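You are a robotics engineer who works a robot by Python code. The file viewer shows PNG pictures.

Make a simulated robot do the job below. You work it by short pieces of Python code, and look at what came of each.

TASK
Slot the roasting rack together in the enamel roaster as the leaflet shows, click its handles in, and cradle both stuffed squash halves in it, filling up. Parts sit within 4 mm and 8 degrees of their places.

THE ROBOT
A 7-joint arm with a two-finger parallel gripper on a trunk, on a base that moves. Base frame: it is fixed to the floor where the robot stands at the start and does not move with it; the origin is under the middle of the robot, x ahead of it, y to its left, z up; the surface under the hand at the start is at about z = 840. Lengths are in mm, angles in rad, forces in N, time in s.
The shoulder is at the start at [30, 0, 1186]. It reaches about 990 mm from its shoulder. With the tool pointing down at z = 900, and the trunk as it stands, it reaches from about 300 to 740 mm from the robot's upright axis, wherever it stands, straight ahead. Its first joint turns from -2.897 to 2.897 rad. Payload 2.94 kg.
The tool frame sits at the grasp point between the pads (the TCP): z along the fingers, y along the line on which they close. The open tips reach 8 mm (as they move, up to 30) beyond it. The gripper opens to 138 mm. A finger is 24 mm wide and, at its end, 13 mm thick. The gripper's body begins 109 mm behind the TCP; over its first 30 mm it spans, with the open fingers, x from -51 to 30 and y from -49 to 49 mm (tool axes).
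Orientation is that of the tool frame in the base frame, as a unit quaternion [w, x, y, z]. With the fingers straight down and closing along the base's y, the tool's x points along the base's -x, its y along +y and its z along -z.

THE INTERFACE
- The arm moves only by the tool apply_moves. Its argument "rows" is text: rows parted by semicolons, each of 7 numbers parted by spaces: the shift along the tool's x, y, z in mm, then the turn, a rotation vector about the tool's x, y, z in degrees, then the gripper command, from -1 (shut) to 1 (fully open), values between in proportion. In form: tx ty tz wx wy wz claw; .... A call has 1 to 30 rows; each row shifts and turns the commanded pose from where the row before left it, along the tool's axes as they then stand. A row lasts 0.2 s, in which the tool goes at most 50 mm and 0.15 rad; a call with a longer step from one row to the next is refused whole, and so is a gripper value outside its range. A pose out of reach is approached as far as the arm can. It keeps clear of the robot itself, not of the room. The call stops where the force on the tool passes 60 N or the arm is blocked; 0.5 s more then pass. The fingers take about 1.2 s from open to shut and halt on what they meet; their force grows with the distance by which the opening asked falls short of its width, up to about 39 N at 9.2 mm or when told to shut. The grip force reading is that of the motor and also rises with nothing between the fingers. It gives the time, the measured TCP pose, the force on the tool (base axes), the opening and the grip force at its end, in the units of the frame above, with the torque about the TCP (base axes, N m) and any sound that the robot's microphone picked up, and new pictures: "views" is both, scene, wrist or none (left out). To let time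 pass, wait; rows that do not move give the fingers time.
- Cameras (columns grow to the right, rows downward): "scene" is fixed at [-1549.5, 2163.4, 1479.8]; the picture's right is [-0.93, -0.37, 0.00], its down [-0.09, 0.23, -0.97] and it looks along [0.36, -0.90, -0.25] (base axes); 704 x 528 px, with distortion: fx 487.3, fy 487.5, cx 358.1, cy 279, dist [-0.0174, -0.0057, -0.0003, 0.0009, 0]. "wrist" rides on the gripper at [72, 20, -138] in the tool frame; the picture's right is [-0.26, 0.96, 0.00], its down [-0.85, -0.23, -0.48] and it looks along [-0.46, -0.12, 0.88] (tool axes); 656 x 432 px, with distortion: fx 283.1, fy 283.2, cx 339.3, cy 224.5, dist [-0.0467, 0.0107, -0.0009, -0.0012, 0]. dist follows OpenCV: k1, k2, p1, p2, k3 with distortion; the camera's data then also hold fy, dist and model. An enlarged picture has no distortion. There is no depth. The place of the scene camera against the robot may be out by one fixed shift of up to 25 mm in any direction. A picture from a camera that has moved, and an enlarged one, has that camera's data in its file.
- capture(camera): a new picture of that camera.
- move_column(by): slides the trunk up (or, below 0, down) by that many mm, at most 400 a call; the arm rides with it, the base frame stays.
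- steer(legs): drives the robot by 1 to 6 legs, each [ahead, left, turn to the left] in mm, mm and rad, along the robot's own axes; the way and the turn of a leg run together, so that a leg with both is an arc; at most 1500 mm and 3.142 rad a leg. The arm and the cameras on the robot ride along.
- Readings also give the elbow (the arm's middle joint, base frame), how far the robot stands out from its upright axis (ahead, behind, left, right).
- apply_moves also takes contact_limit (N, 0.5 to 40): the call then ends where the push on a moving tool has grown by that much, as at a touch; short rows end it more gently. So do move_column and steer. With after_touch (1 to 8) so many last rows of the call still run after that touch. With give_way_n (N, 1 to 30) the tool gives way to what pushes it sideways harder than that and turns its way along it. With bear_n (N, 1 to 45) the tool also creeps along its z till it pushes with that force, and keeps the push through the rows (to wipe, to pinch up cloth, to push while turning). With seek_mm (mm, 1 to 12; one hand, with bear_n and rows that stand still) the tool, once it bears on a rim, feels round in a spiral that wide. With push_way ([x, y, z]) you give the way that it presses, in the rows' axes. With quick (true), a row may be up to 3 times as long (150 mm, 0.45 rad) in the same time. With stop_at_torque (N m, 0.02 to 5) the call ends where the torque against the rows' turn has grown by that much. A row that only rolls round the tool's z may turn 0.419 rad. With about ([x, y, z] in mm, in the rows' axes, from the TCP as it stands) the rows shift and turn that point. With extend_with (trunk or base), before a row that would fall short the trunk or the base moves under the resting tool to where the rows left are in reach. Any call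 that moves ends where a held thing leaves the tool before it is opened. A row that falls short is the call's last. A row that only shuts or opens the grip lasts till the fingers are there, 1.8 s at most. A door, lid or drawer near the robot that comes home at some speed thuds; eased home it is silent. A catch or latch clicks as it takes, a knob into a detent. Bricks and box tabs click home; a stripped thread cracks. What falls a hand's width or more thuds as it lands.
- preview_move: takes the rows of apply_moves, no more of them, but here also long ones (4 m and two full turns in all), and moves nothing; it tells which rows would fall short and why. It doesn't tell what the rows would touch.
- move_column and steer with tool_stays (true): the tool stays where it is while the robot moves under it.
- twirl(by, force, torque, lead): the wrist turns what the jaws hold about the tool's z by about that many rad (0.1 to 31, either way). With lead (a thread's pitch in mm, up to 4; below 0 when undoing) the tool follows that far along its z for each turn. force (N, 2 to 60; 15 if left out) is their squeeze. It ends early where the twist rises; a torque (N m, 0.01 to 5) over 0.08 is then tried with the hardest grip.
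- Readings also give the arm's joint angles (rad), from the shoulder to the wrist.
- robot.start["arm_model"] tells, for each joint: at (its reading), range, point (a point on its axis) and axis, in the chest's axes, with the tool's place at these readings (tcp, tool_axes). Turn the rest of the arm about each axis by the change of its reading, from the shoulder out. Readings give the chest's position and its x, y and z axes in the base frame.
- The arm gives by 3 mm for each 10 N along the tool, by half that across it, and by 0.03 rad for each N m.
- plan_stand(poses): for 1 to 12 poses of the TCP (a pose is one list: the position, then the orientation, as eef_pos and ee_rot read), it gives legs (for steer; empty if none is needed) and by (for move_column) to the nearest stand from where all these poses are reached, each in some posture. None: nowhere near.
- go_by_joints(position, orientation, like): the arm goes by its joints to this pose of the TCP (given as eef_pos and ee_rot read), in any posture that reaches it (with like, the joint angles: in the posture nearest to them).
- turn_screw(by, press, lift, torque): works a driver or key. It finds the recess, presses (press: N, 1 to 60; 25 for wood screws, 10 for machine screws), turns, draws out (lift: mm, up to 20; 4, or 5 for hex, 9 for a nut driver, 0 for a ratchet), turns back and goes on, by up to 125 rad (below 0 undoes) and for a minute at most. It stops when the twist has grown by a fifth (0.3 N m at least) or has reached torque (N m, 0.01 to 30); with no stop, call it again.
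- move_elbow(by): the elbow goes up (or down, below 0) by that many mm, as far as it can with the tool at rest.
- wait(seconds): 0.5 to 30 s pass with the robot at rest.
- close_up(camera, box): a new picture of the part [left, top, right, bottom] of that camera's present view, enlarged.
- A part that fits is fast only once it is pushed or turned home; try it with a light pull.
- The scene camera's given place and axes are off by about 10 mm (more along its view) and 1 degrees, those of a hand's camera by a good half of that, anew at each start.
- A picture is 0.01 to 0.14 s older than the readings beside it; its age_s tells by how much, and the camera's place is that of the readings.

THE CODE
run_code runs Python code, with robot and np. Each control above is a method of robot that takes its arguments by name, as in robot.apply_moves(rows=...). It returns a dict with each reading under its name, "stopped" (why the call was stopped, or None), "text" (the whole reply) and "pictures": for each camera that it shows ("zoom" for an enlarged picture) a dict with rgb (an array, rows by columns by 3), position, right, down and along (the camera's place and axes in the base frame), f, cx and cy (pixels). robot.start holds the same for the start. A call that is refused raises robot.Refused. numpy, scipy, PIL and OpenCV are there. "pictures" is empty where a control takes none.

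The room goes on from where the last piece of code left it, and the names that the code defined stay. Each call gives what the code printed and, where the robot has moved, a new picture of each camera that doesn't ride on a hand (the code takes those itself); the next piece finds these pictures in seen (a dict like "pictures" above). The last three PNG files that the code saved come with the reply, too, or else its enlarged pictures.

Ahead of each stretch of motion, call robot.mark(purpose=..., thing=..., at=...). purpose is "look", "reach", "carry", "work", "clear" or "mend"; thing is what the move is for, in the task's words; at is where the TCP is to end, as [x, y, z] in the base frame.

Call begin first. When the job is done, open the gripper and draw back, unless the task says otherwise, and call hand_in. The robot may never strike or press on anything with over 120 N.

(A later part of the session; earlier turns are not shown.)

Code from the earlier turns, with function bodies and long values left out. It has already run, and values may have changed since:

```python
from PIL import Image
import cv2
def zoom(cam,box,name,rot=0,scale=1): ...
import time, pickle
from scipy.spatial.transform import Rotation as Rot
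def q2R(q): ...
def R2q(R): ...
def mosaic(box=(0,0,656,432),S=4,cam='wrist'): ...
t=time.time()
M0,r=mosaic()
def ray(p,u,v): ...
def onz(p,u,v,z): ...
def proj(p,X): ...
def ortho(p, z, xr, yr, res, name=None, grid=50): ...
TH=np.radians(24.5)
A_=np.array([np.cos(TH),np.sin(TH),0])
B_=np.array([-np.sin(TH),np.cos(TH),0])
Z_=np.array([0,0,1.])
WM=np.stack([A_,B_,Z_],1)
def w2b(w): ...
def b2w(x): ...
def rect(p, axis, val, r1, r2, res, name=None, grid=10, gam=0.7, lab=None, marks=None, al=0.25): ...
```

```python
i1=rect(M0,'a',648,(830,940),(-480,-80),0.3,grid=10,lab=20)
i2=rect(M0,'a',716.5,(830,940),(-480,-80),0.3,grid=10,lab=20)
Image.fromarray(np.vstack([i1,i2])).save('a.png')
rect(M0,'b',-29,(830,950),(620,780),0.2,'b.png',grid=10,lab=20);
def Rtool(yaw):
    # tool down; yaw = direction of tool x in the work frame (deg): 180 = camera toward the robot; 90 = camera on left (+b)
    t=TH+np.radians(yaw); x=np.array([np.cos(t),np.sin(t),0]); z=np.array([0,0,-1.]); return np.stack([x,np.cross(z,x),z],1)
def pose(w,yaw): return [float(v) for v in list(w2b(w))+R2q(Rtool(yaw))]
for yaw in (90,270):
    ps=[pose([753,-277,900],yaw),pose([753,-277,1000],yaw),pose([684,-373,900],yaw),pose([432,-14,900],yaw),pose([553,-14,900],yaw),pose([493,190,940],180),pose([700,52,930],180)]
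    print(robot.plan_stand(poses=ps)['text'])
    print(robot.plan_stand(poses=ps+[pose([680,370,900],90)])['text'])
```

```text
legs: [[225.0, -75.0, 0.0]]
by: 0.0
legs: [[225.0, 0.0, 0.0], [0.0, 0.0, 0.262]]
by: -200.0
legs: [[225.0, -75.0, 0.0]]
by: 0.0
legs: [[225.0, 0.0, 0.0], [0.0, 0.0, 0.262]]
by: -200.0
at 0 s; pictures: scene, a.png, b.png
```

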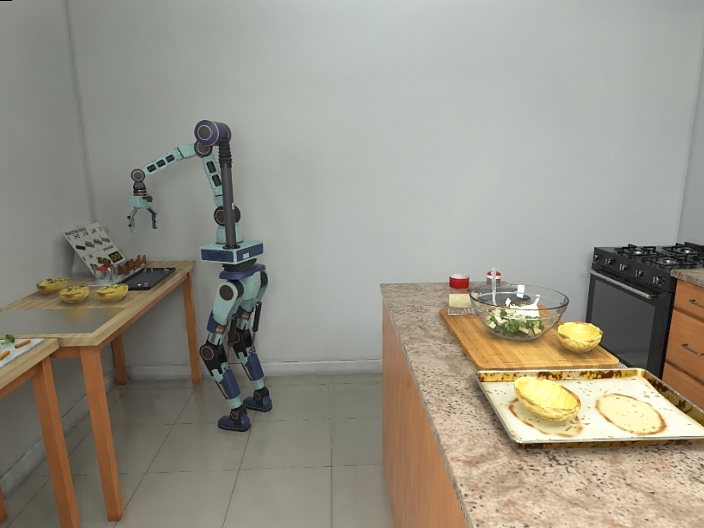

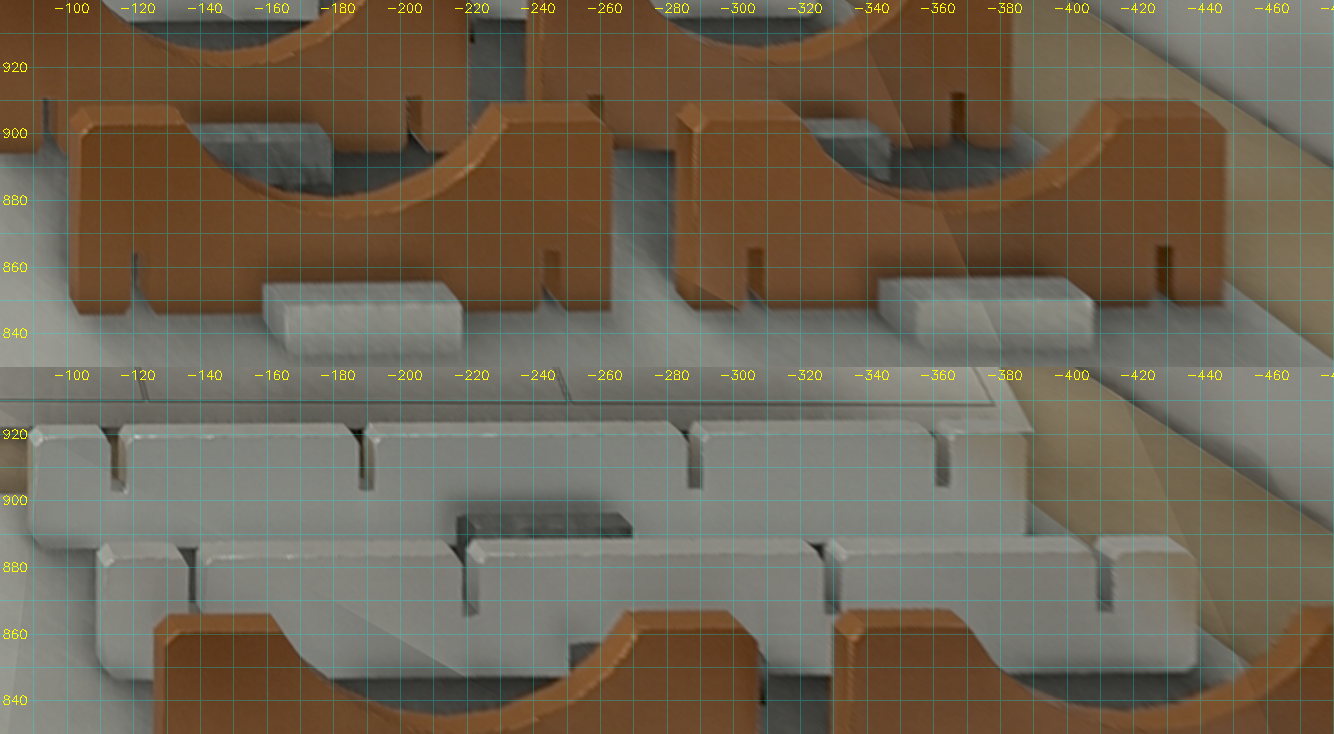

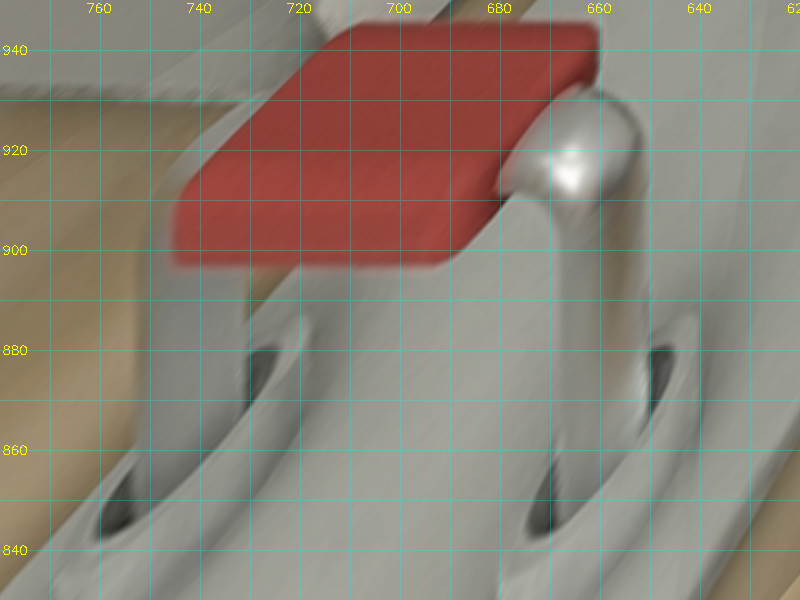

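```python
zb=zoom('scene',[90,215,380,440],'a.png',scale=1.8)
zb2=zoom('wrist',[30,0,330,198],'b.png',rot=180,scale=2)
sc=robot.start['pictures']['scene']; sc={k:(np.array(v) if k in('position','right','down','along') else v) for k,v in sc.items()}
im=cv2.resize(zb['rgb'],None,fx=1.8,fy=1.8,interpolation=cv2.INTER_CUBIC)
for z in range(0,1100,100):
    for x in (0,100,200):
        u=proj(zb,[x,0,z])*1.8
        cv2.circle(im,(int(u[0]),int(u[1])),2,(255,0,0),-1)
    cv2.putText(im,str(z),(int(u[0])-40,int(u[1])),0,0.4,(255,0,0),1)
Image.fromarray(im).save('a.png')
```

```text
at 0 s; pictures: b.png, a.png
```

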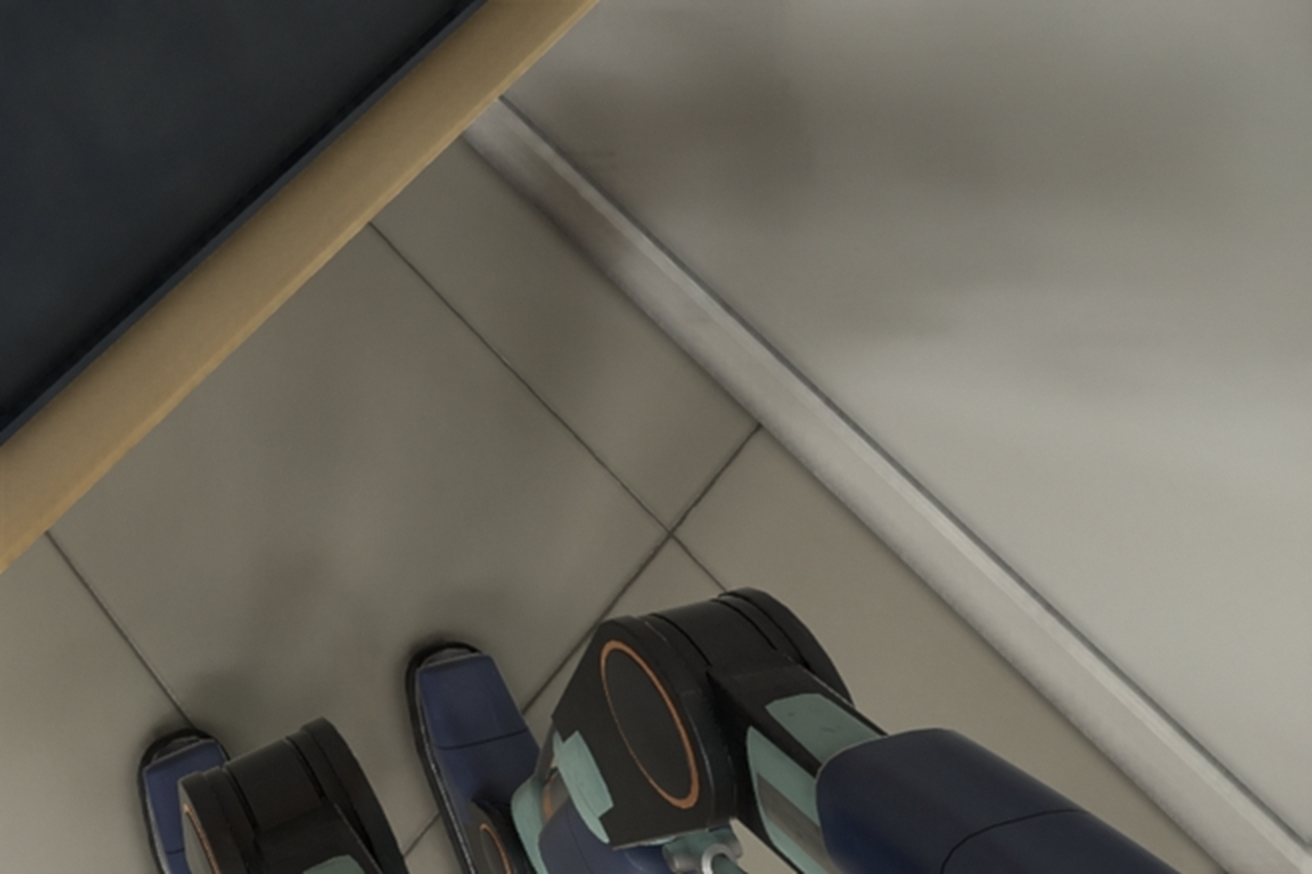

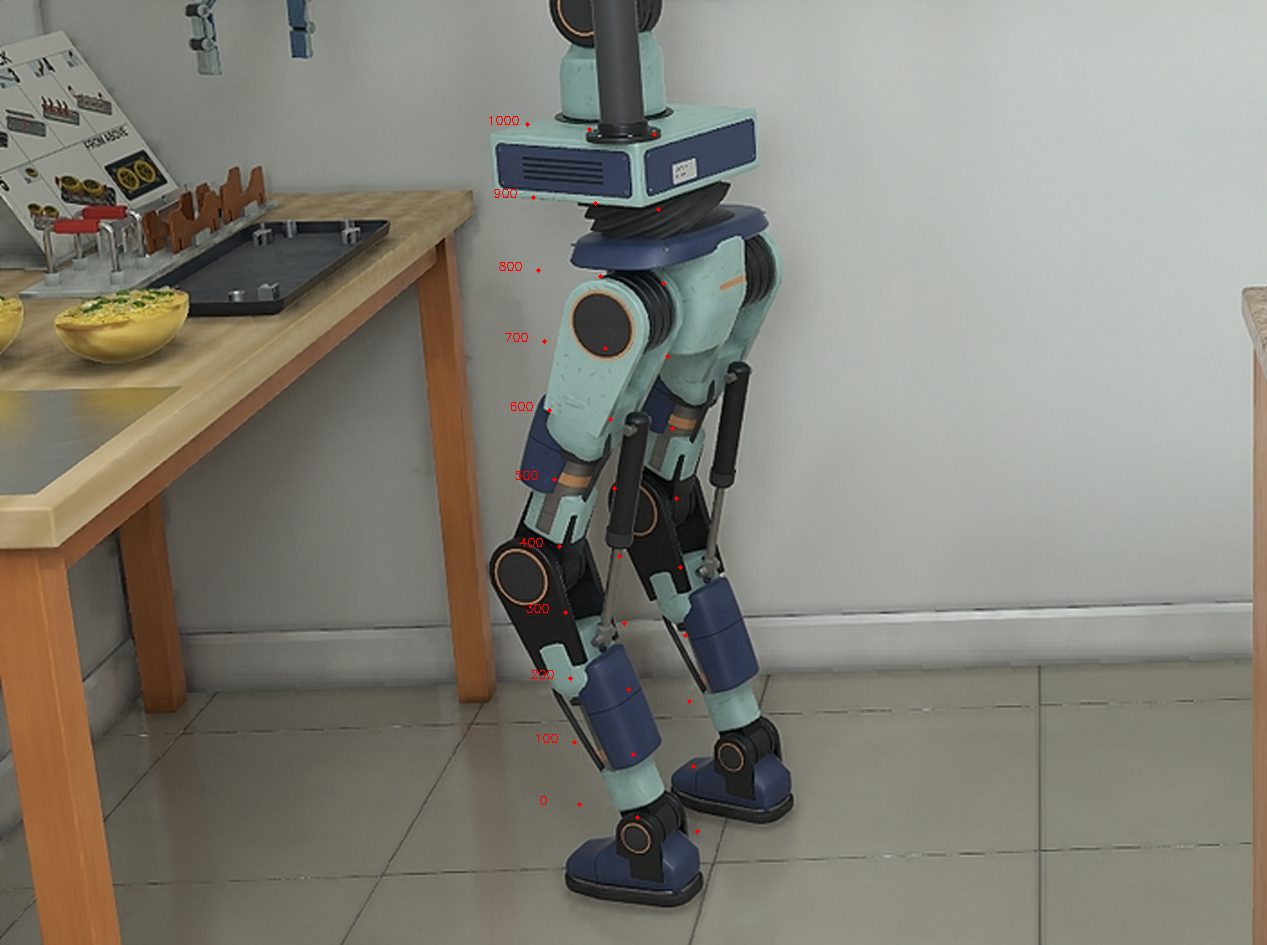

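```python
rect(M0,'z',895,(400,1050),(50,550),0.7,'a.png',grid=50);
zf1=zoom('wrist',[455,155,619,263],'b.png',scale=2)
zf2=zoom('wrist',[110,220,274,328],'c.png',scale=2)
```

```text
at 0 s; pictures: a.png, b.png, c.png
```

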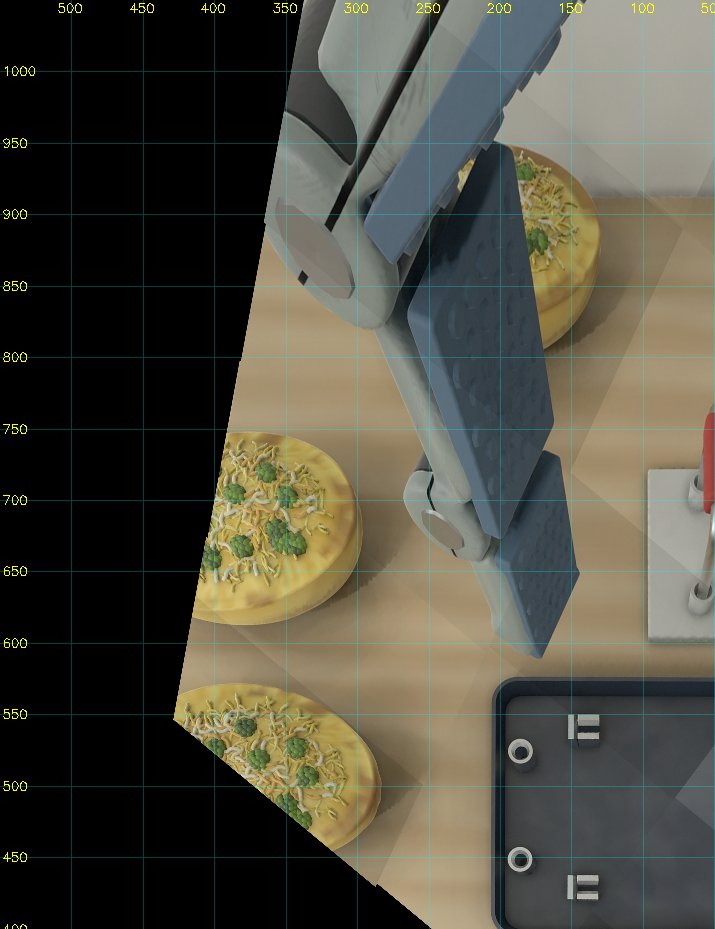

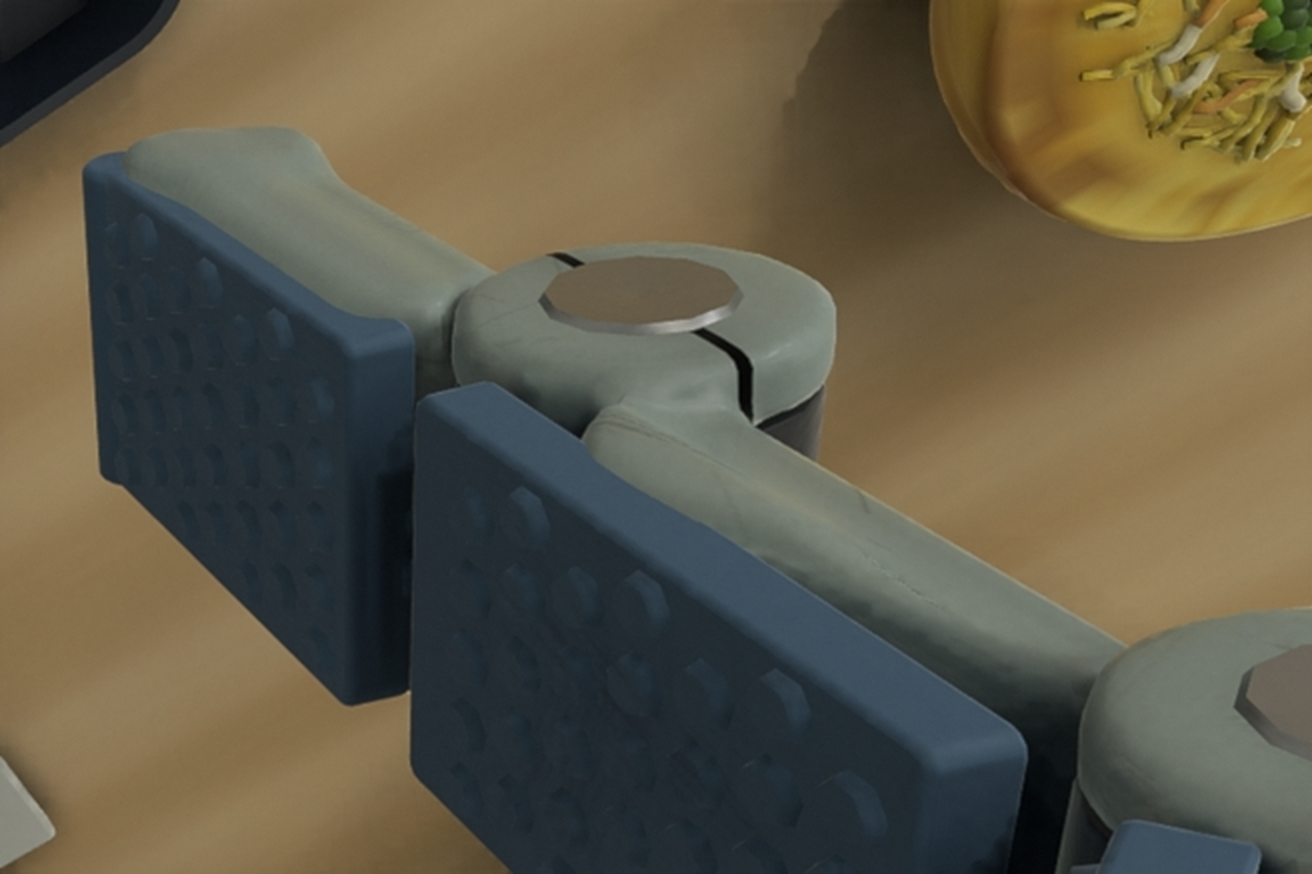

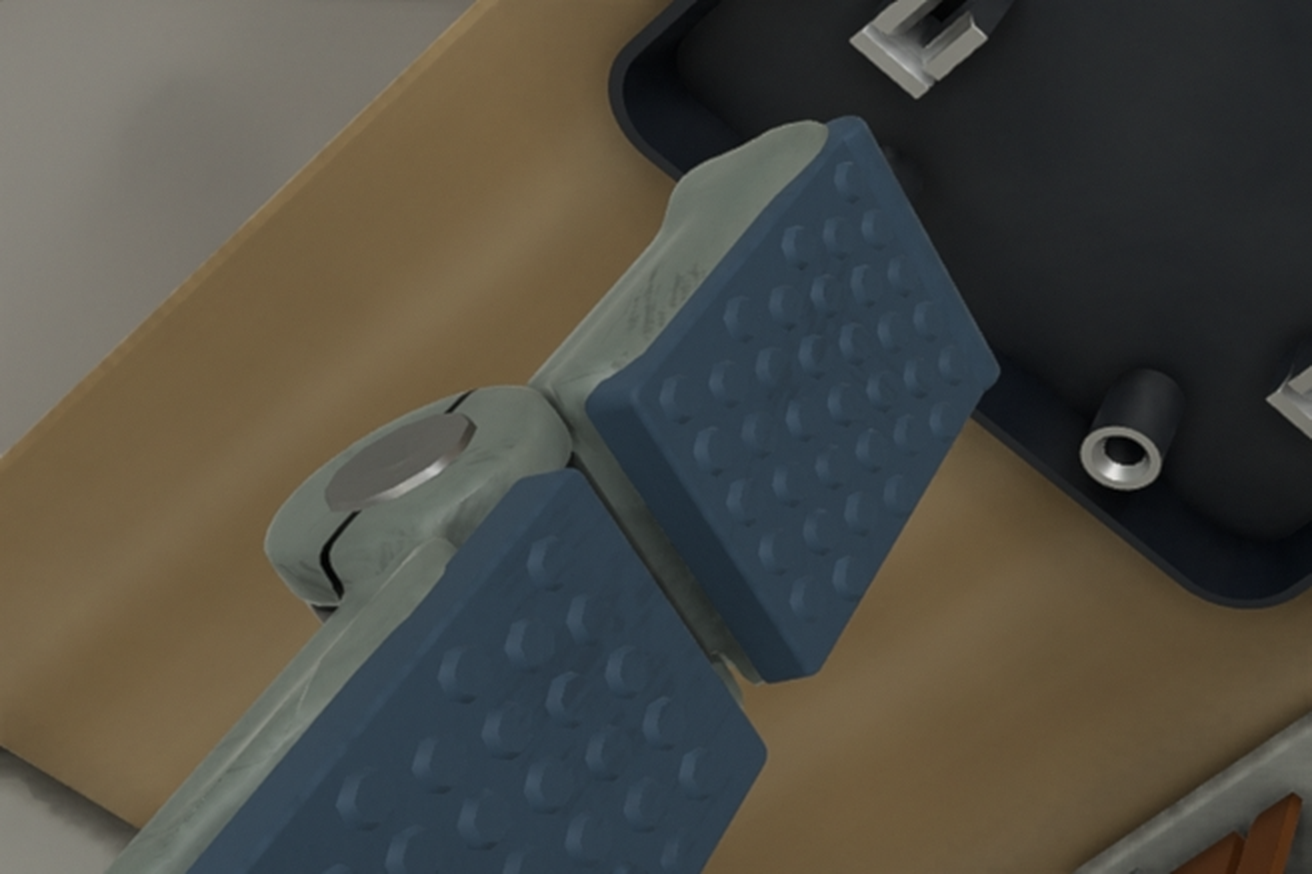

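```python
tcp0=np.array(robot.start['eef_pos']); R0=q2R(robot.start['ee_rot'])
def tool_hit(p,u,v,ax,val,tcp,R):
    o=R.T@(p['position']-tcp); d=R.T@ray(p,u,v); return o+d*(val-o[ax])/d[ax]
print(R0.T@(zf1['position']-tcp0))
for u,v in [(84,168),(100,478),(345,350),(345,705),(418,405),(412,768),(920,765)]:
    print('R',tool_hit(zf1,u/2,v/2,1,69,tcp0,R0).round(1))
for u,v in [(862,118),(1000,372),(640,400),(815,675),(578,470),(767,752)]:
    print('L',tool_hit(zf2,u/2,v/2,1,-69,tcp0,R0).round(1))
for X in (12,14,15):
  print('knuckle',X,[tool_hit(zf1,u/2,v/2,0,X,tcp0,R0).round(1) for u,v in [(640,289),(832,300),(780,262),(700,245),(462,300)]],tool_hit(zf2,400/2,458/2,0,X,tcp0,R0).round(1))
am=robot.start['arm_model']
def fk(q):
    R=np.eye(3);t=np.zeros(3);pts=[]
    for i in range(7):
        ax=np.array(am['axis'][i]);ax=ax/np.linalg.norm(ax);p=np.array(am['point'][i])
        pts.append(R@p+t)
        Ri=Rot.from_rotvec(ax*(q[i]-am['at'][i])).as_matrix()
        t=R@(p-Ri@p)+t;R=R@Ri
    return R@np.array(am['tcp'])+t,R@np.array(am['tool_axes']).T,pts
print(fk(np.zeros(7)))
```

```text
[  72.1   19.8 -138.4]
R [13.2 69.  -4.2]
R [-10.5  69.   -3.9]
R [ 14.6  69.  -38. ]
R [ -7.5  69.  -38.2]
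R [ 14.7  69.  -45. ]
R [ -7.   69.  -45.2]
R [ 15.8  69.  -77.4]
L [ 12.  -69.   -0.4]
L [-11.7 -69.   -0.8]
L [ 12.4 -69.  -34.4]
L [-10.1 -69.  -34.9]
L [ 12.9 -69.  -41.3]
L [ -9.7 -69.  -41.7]
knuckle 12 [array([ 12. ,  85.8, -34.2]), array([ 12. ,  91.6, -39.6]), array([ 12. ,  92.3, -34.8]), array([ 12. ,  90.7, -31.1]), array([ 12. ,  78.6, -31. ])] [ 12.  -85.8 -33.8]
knuckle 14 [array([ 14. ,  83.6, -37.7]), array([ 14. ,  89.3, -42.9]), array([ 14. ,  89.9, -38.2]), array([ 14. ,  88.3, -34.6]), array([ 14. ,  76.6, -34.5])] [ 14.  -82.3 -37.3]
knuckle 15 [array([ 15. ,  82.5, -39.4]), array([ 15. ,  88.1, -44.5]), array([ 15. ,  88.7, -39.9]), array([ 15. ,  87.2, -36.4]), array([ 15. ,  75.6, -36.3])] [ 15.  -80.6 -39.1]
(array([2.99272837e+01, 3.90799266e-02, 9.82125713e+02]), array([[ 1.00000003e+00, -1.86012315e-05,  1.26033371e-04],
       [ 1.85894563e-05,  1.00000002e+00, -6.52263299e-05],
       [-1.26012160e-04,  6.52686748e-05,  1.00000001e+00]]), [array([  30.,    0., -140.]), array([30.,  0.,  0.]), array([3.00450510e+01, 1.20218240e-02, 1.07980266e+02]), array([6.41386885e+01, 5.26129211e-02, 3.60041850e+02]), array([2.99535993e+01, 3.26714227e-02, 4.72077555e+02]), array([2.99376057e+01, 7.25403523e-02, 7.10125698e+02]), array([2.99614286e+01, 7.24448345e-02, 7.80125694e+02])])
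at 0 s; pictures: none, as the robot has not moved
```

```python
ST=dict(p=tcp0.copy(),R=R0.copy(),g=1.0,last=robot.start)
def upd(r,show=True):
    ST['p']=np.array(r['eef_pos'],float); ST['R']=q2R(r['ee_rot']); ST['last']=r
    if show: state(r)
def ori(R):
    Rw=WM.T@R
    yaw=np.degrees(np.arctan2(Rw[1,0],Rw[0,0]))%360
    return np.array([yaw,np.degrees(Rw[0,2]),np.degrees(Rw[1,2])])
def state(r):
    print('t',r['time'],'w',b2w(r['eef_pos']).round(1),'yaw/lean',ori(q2R(r['ee_rot'])).round(2),'F',b2w(r['contact_force']).round(1),'M',b2w(r['moment']).round(2),'grip',r['grip_width'],r['gripper_force'],'stop',r['stopped'])
    known={'stopped','text','time','eef_pos','ee_rot','contact_force','moment','grip_width','gripper_force','joint angles','elbow','trunk travel left (down, up)','robot x, y, heading','stands out','chest position','chest axes','pictures'}
    for k in r:
        if k not in known: print('   ',k,':',r[k])
def gcmd(w): return float(np.clip(w/69.0-1,-1,1))
def rows_from(poses,p=None,R=None):
    p=ST['p'] if p is None else p; R=ST['R'] if R is None else R
    out=[]
    for (p2,R2,g) in poses:
        t=R.T@(p2-p); w=np.degrees(Rot.from_matrix(R.T@R2).as_rotvec())
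        out.append(' '.join('%.3f'%v for v in list(t)+list(w)+[g])); p,R=p2,R2
    return '; '.join(out)
# preview relative to a base at a=120,b=-25 facing the table
def rel(w,yaw,base=(120,-25)):
    return (np.array([w[0]-base[0],w[1]-base[1],w[2]],float),WM.T@Rtool(yaw),1)
for w,yaw in [((753,-275,885),270),((753,-275,980),270),((432,-14,880),270),((432,-14,980),270),((493,-14,880),180),((493,190,940),180),((684,-368,885),270),((683,378,870),270),((683,378,1010),270)]:
    print(w,robot.preview_move(rows=rows_from([rel(w,yaw)]))['text'])
```

```text
(753, -275, 885) every row is in reach
(753, -275, 980) every row is in reach
(432, -14, 880) every row is in reach
(432, -14, 980) every row is in reach
(493, -14, 880) every row is in reach
(493, 190, 940) every row is in reach
(684, -368, 885) every row is in reach
(683, 378, 870) every row is in reach
(683, 378, 1010) every row is in reach
at 0 s; pictures: scene
```

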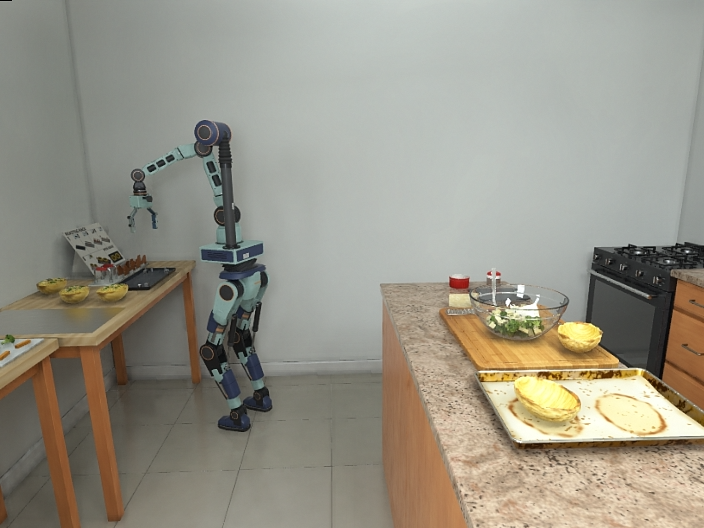

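```python
d=w2b([120,-25,0])[:2]; th=TH
V=np.array([[np.sin(th),-(1-np.cos(th))],[1-np.cos(th),np.sin(th)]])/th
v=np.linalg.solve(V,d); print(v)
def mark(purpose,thing,w): robot.mark(purpose=purpose,thing=thing,at=[float(round(x,1)) for x in w2b(w)])
mark('reach','first rail of the roasting rack',[494,219,1130])
r=robot.steer(legs=[[float(v[0]),float(v[1]),float(th)]])
print(r['text']); upd(r)
def tag(M):
    M['tcp']=ST['p'].copy(); M['R']=ST['R'].copy(); return M
M1=tag(mosaic()[0])
Image.fromarray(M1['rgb']).resize((1412,936),Image.LANCZOS).rotate(180).save('a.png')
rect(M1,'z',865,(350,620),(-280,260),0.4,'b.png',grid=20);
```

```text
[123.51100826   1.03843637]
time: 1.7
eef_pos: [360.9, 401.1, 1131.5]
ee_rot: [0.0, -0.207, 0.978, 0.0]
contact_force: [-0.1, 0.0, -0.4]
moment: [0.0, -0.04, 0.04]
grip_width: 138.1
gripper_force: 0.1
joint angles: [-0.03, 0.215, 0.667, 1.876, -0.148, 1.101, 0.754]
elbow: [229.0, 100.5, 1530.0]
trunk travel left (down, up): [-406.0, 48.0]
robot x, y, heading: [116.1, 26.3, 0.414]
stands out: [425.0, 283.0, 338.0, 283.0]
chest position: [116.5, 24.9, 1186.0]
chest axes: [[0.9152, 0.4029, 0.0003], [-0.4029, 0.9152, 0.0], [-0.0002, -0.0001, 1.0]]
t 1.7 w [ 494.7  215.3 1131.5] yaw/lean [179.4   0.    0. ] F [-0.1  0.  -0.4] M [-0.02 -0.04  0.04] grip 138.1 0.1 stop None
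at 2 s; pictures: scene, a.png, b.png
```

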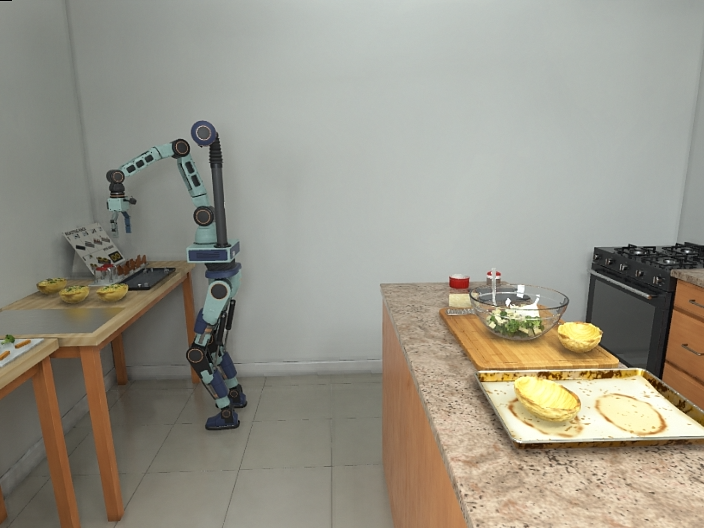

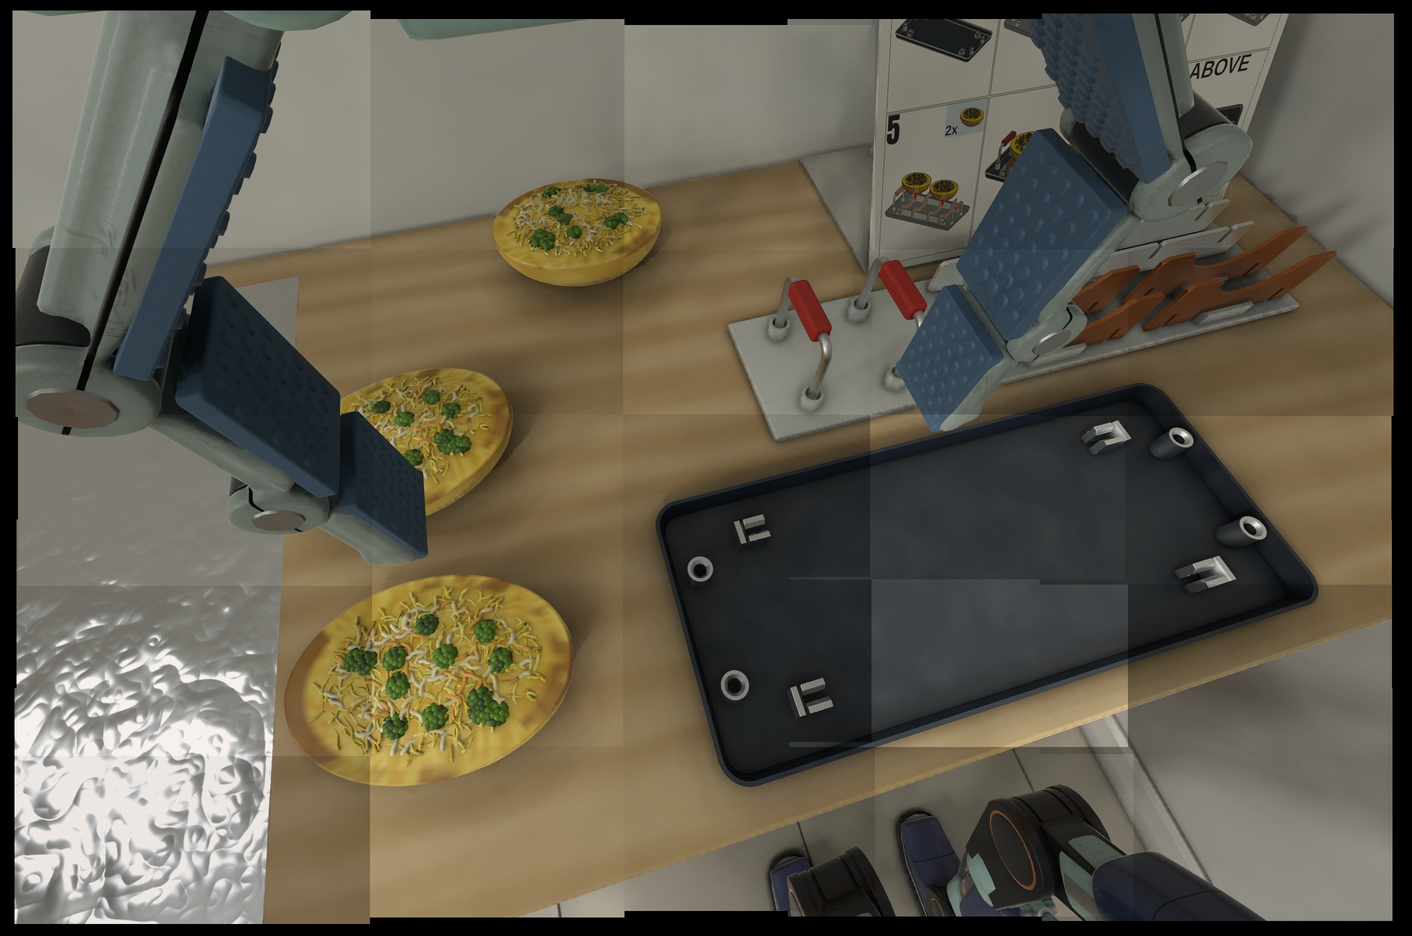

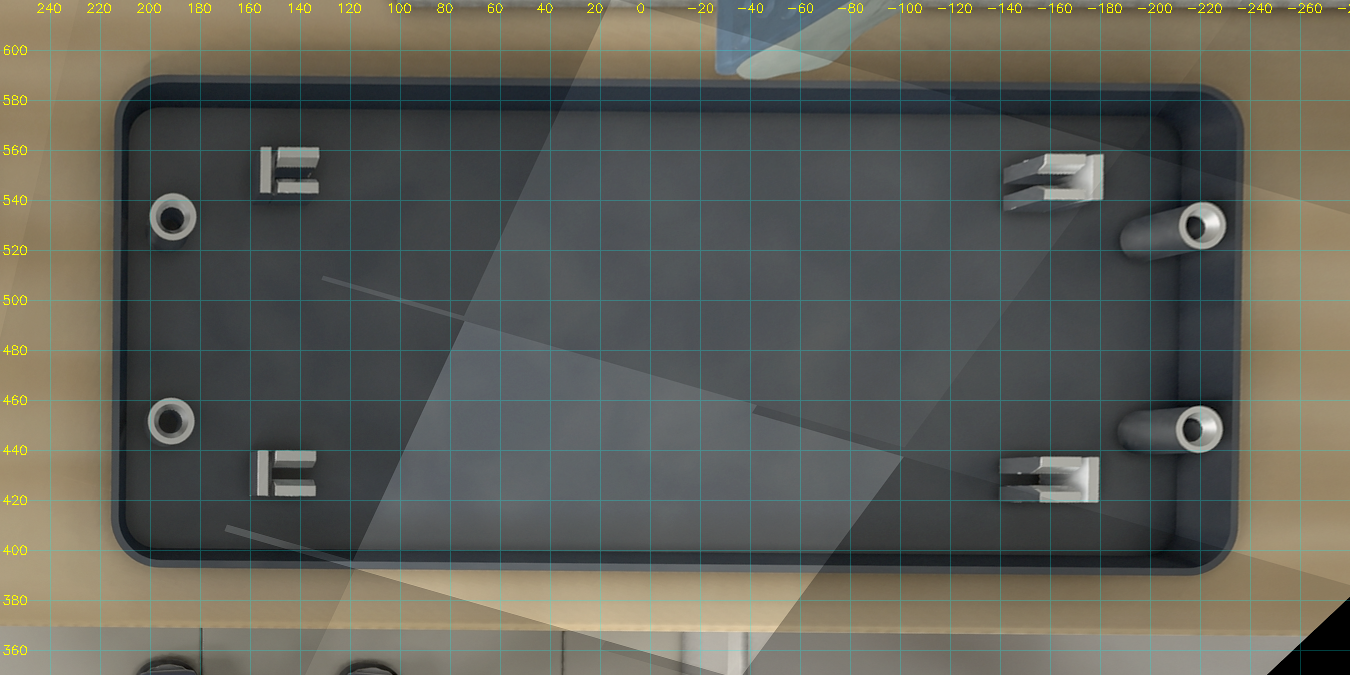

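```python
from scipy.spatial.transform import Slerp
def path(wps,vmax=42,wmax=0.135,blend=25,ramp=2,start=None,g0=None):
    """wps: list of (work xyz, R, grip). Rounded polyline with eased ends."""
    p0,Rs=(ST['p'],ST['R']) if start is None else start
    P=[p0]+[w2b(w[0]) for w in wps]; Rr=[Rs]+[w[1] for w in wps]; G=[ST['g'] if g0 is None else g0]+[w[2] for w in wps]
    c=[0]
    for i in range(len(P)-1):
        c.append(c[-1]+max(np.linalg.norm(P[i+1]-P[i])/vmax,Rot.from_matrix(Rr[i].T@Rr[i+1]).magnitude()/wmax,1e-3))
    c=np.array(c);L=c[-1]; sl=Slerp(c,Rot.from_matrix(Rr)); P=np.array(P)
    n=1
    while True:
        v=np.array([min(1,(i+1)/(ramp+1),(n-i)/(ramp+1)) for i in range(n)])
        if v.sum()>=L: break
        n+=1
    s=np.cumsum(v)/v.sum()*L; s[-1]=L
    out=[]
    for si in s:
        h=min(blend/vmax,si,L-si); ss=np.linspace(si-h,si+h,21)
        p=np.stack([np.interp(ss,c,P[:,k]) for k in range(3)],1).mean(0)
        out.append((p,sl(min(si,L)).as_matrix(),float(np.interp(si,c,G))))
    return out
def run(poses,start=None,**kw):
    rows=rows_from(poses,*(start or (None,None)))
    r=robot.apply_moves(rows=rows,**kw); ST['g']=poses[-1][2]; ST['cmd']=(poses[-1][0],poses[-1][1])
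    upd(r); print('   err',b2w(ST['p']-poses[-1][0]).round(1),'q',r['joint angles'],'trunk',r['trunk travel left (down, up)'])
    return r
mark('reach','first rail of the roasting rack',[716,-274,888])
r=run(path([([590,10,1075],Rtool(228),gcmd(70))]))
M2=tag(mosaic()[0])
Image.fromarray(M2['rgb']).resize((1412,936),Image.LANCZOS).rotate(180).save('a.png')
rect(M2,'z',865,(350,620),(-280,260),0.4,'b.png',grid=20);
```

```text
t 4.0 w [ 590.6   11.5 1073.7] yaw/lean [ 2.2793e+02 -2.2000e-01 -5.0000e-02] F [ 0.2 -0.6  0. ] M [0.01 0.   0.01] grip 69.7 0.0 stop None
    joints allow a turn about the tool's z of : [3.84, -3.142]
   err [ 0.6  1.5 -1.3] q [0.398, 0.347, 0.59, 1.887, -0.232, 0.977, -0.553] trunk [-406.0, 48.0]
at 4 s; pictures: scene, a.png, b.png
```

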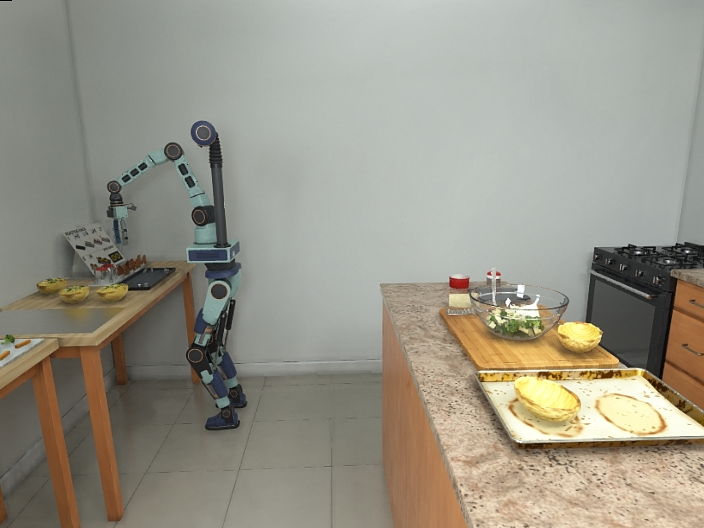

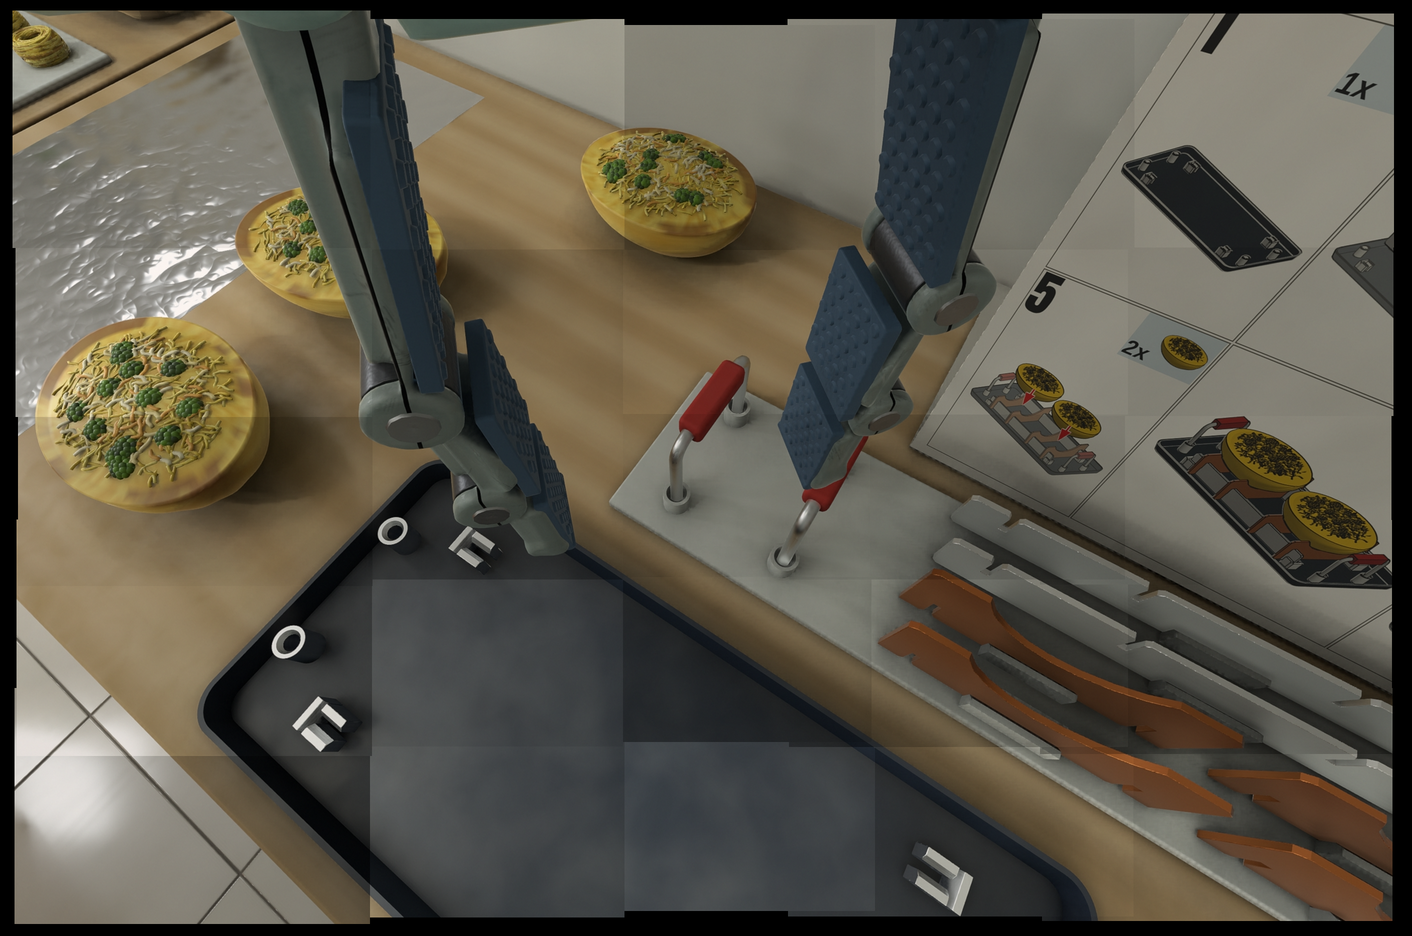

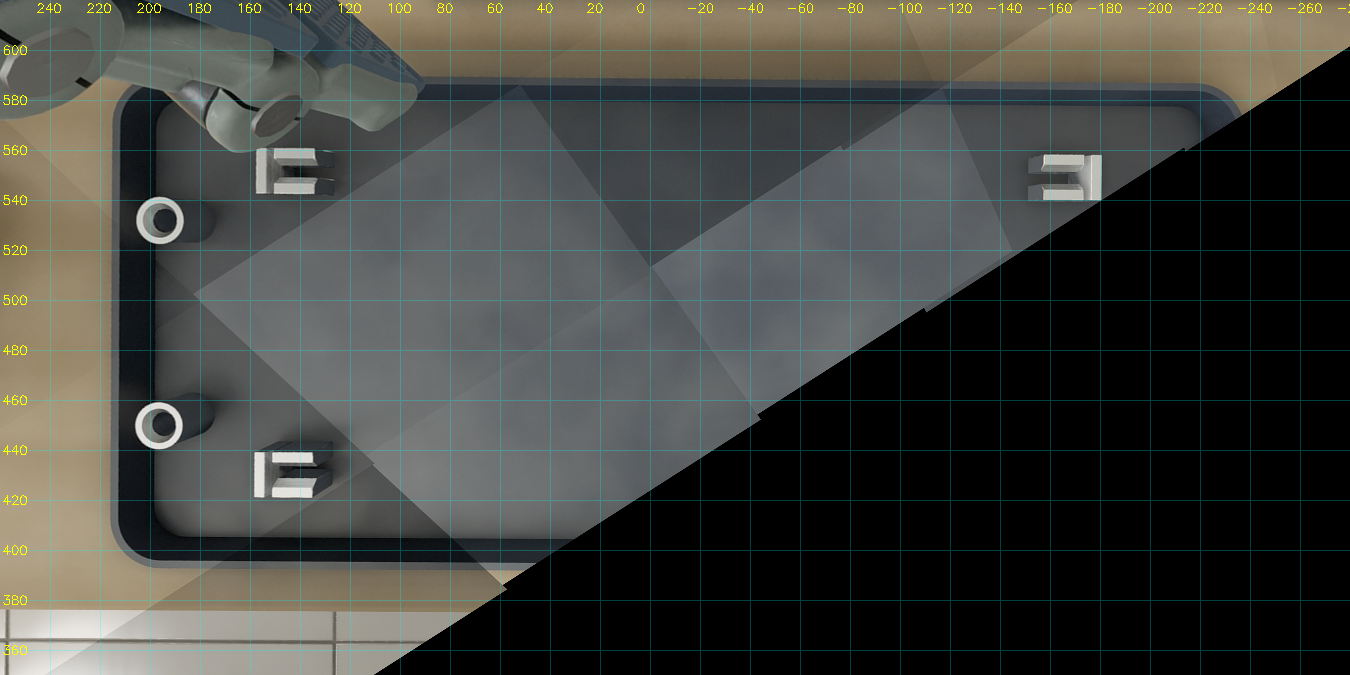

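```python
np.set_printoptions(suppress=True,linewidth=170)
ps=path([([700,-240,1020],Rtool(266),gcmd(14)),([716,-274,975],Rtool(269.6),gcmd(14))],start=ST['cmd'])
r=run(ps,start=ST['cmd'])
M3=tag(mosaic()[0])
Image.fromarray(M3['rgb']).resize((1412,936),Image.LANCZOS).rotate(180).save('a.png')
rect(M3,'z',865,(350,620),(-280,260),0.4,'b.png',grid=20);
```

```text
t 6.5 w [ 713.5 -274.7  974.1] yaw/lean [269.74  -0.28   0.23] F [ 0.9 -0.6  0.2] M [ 0.03 -0.03 -0.02] grip 13.9 0.1 stop None
    joints allow a turn about the tool's z of : [5.411, -1.571]
   err [-2.5 -0.7 -0.9] q [0.709, 0.949, 0.565, 1.208, -0.503, 1.124, -1.696] trunk [-406.0, 48.0]
at 7 s; pictures: scene, a.png, b.png
```

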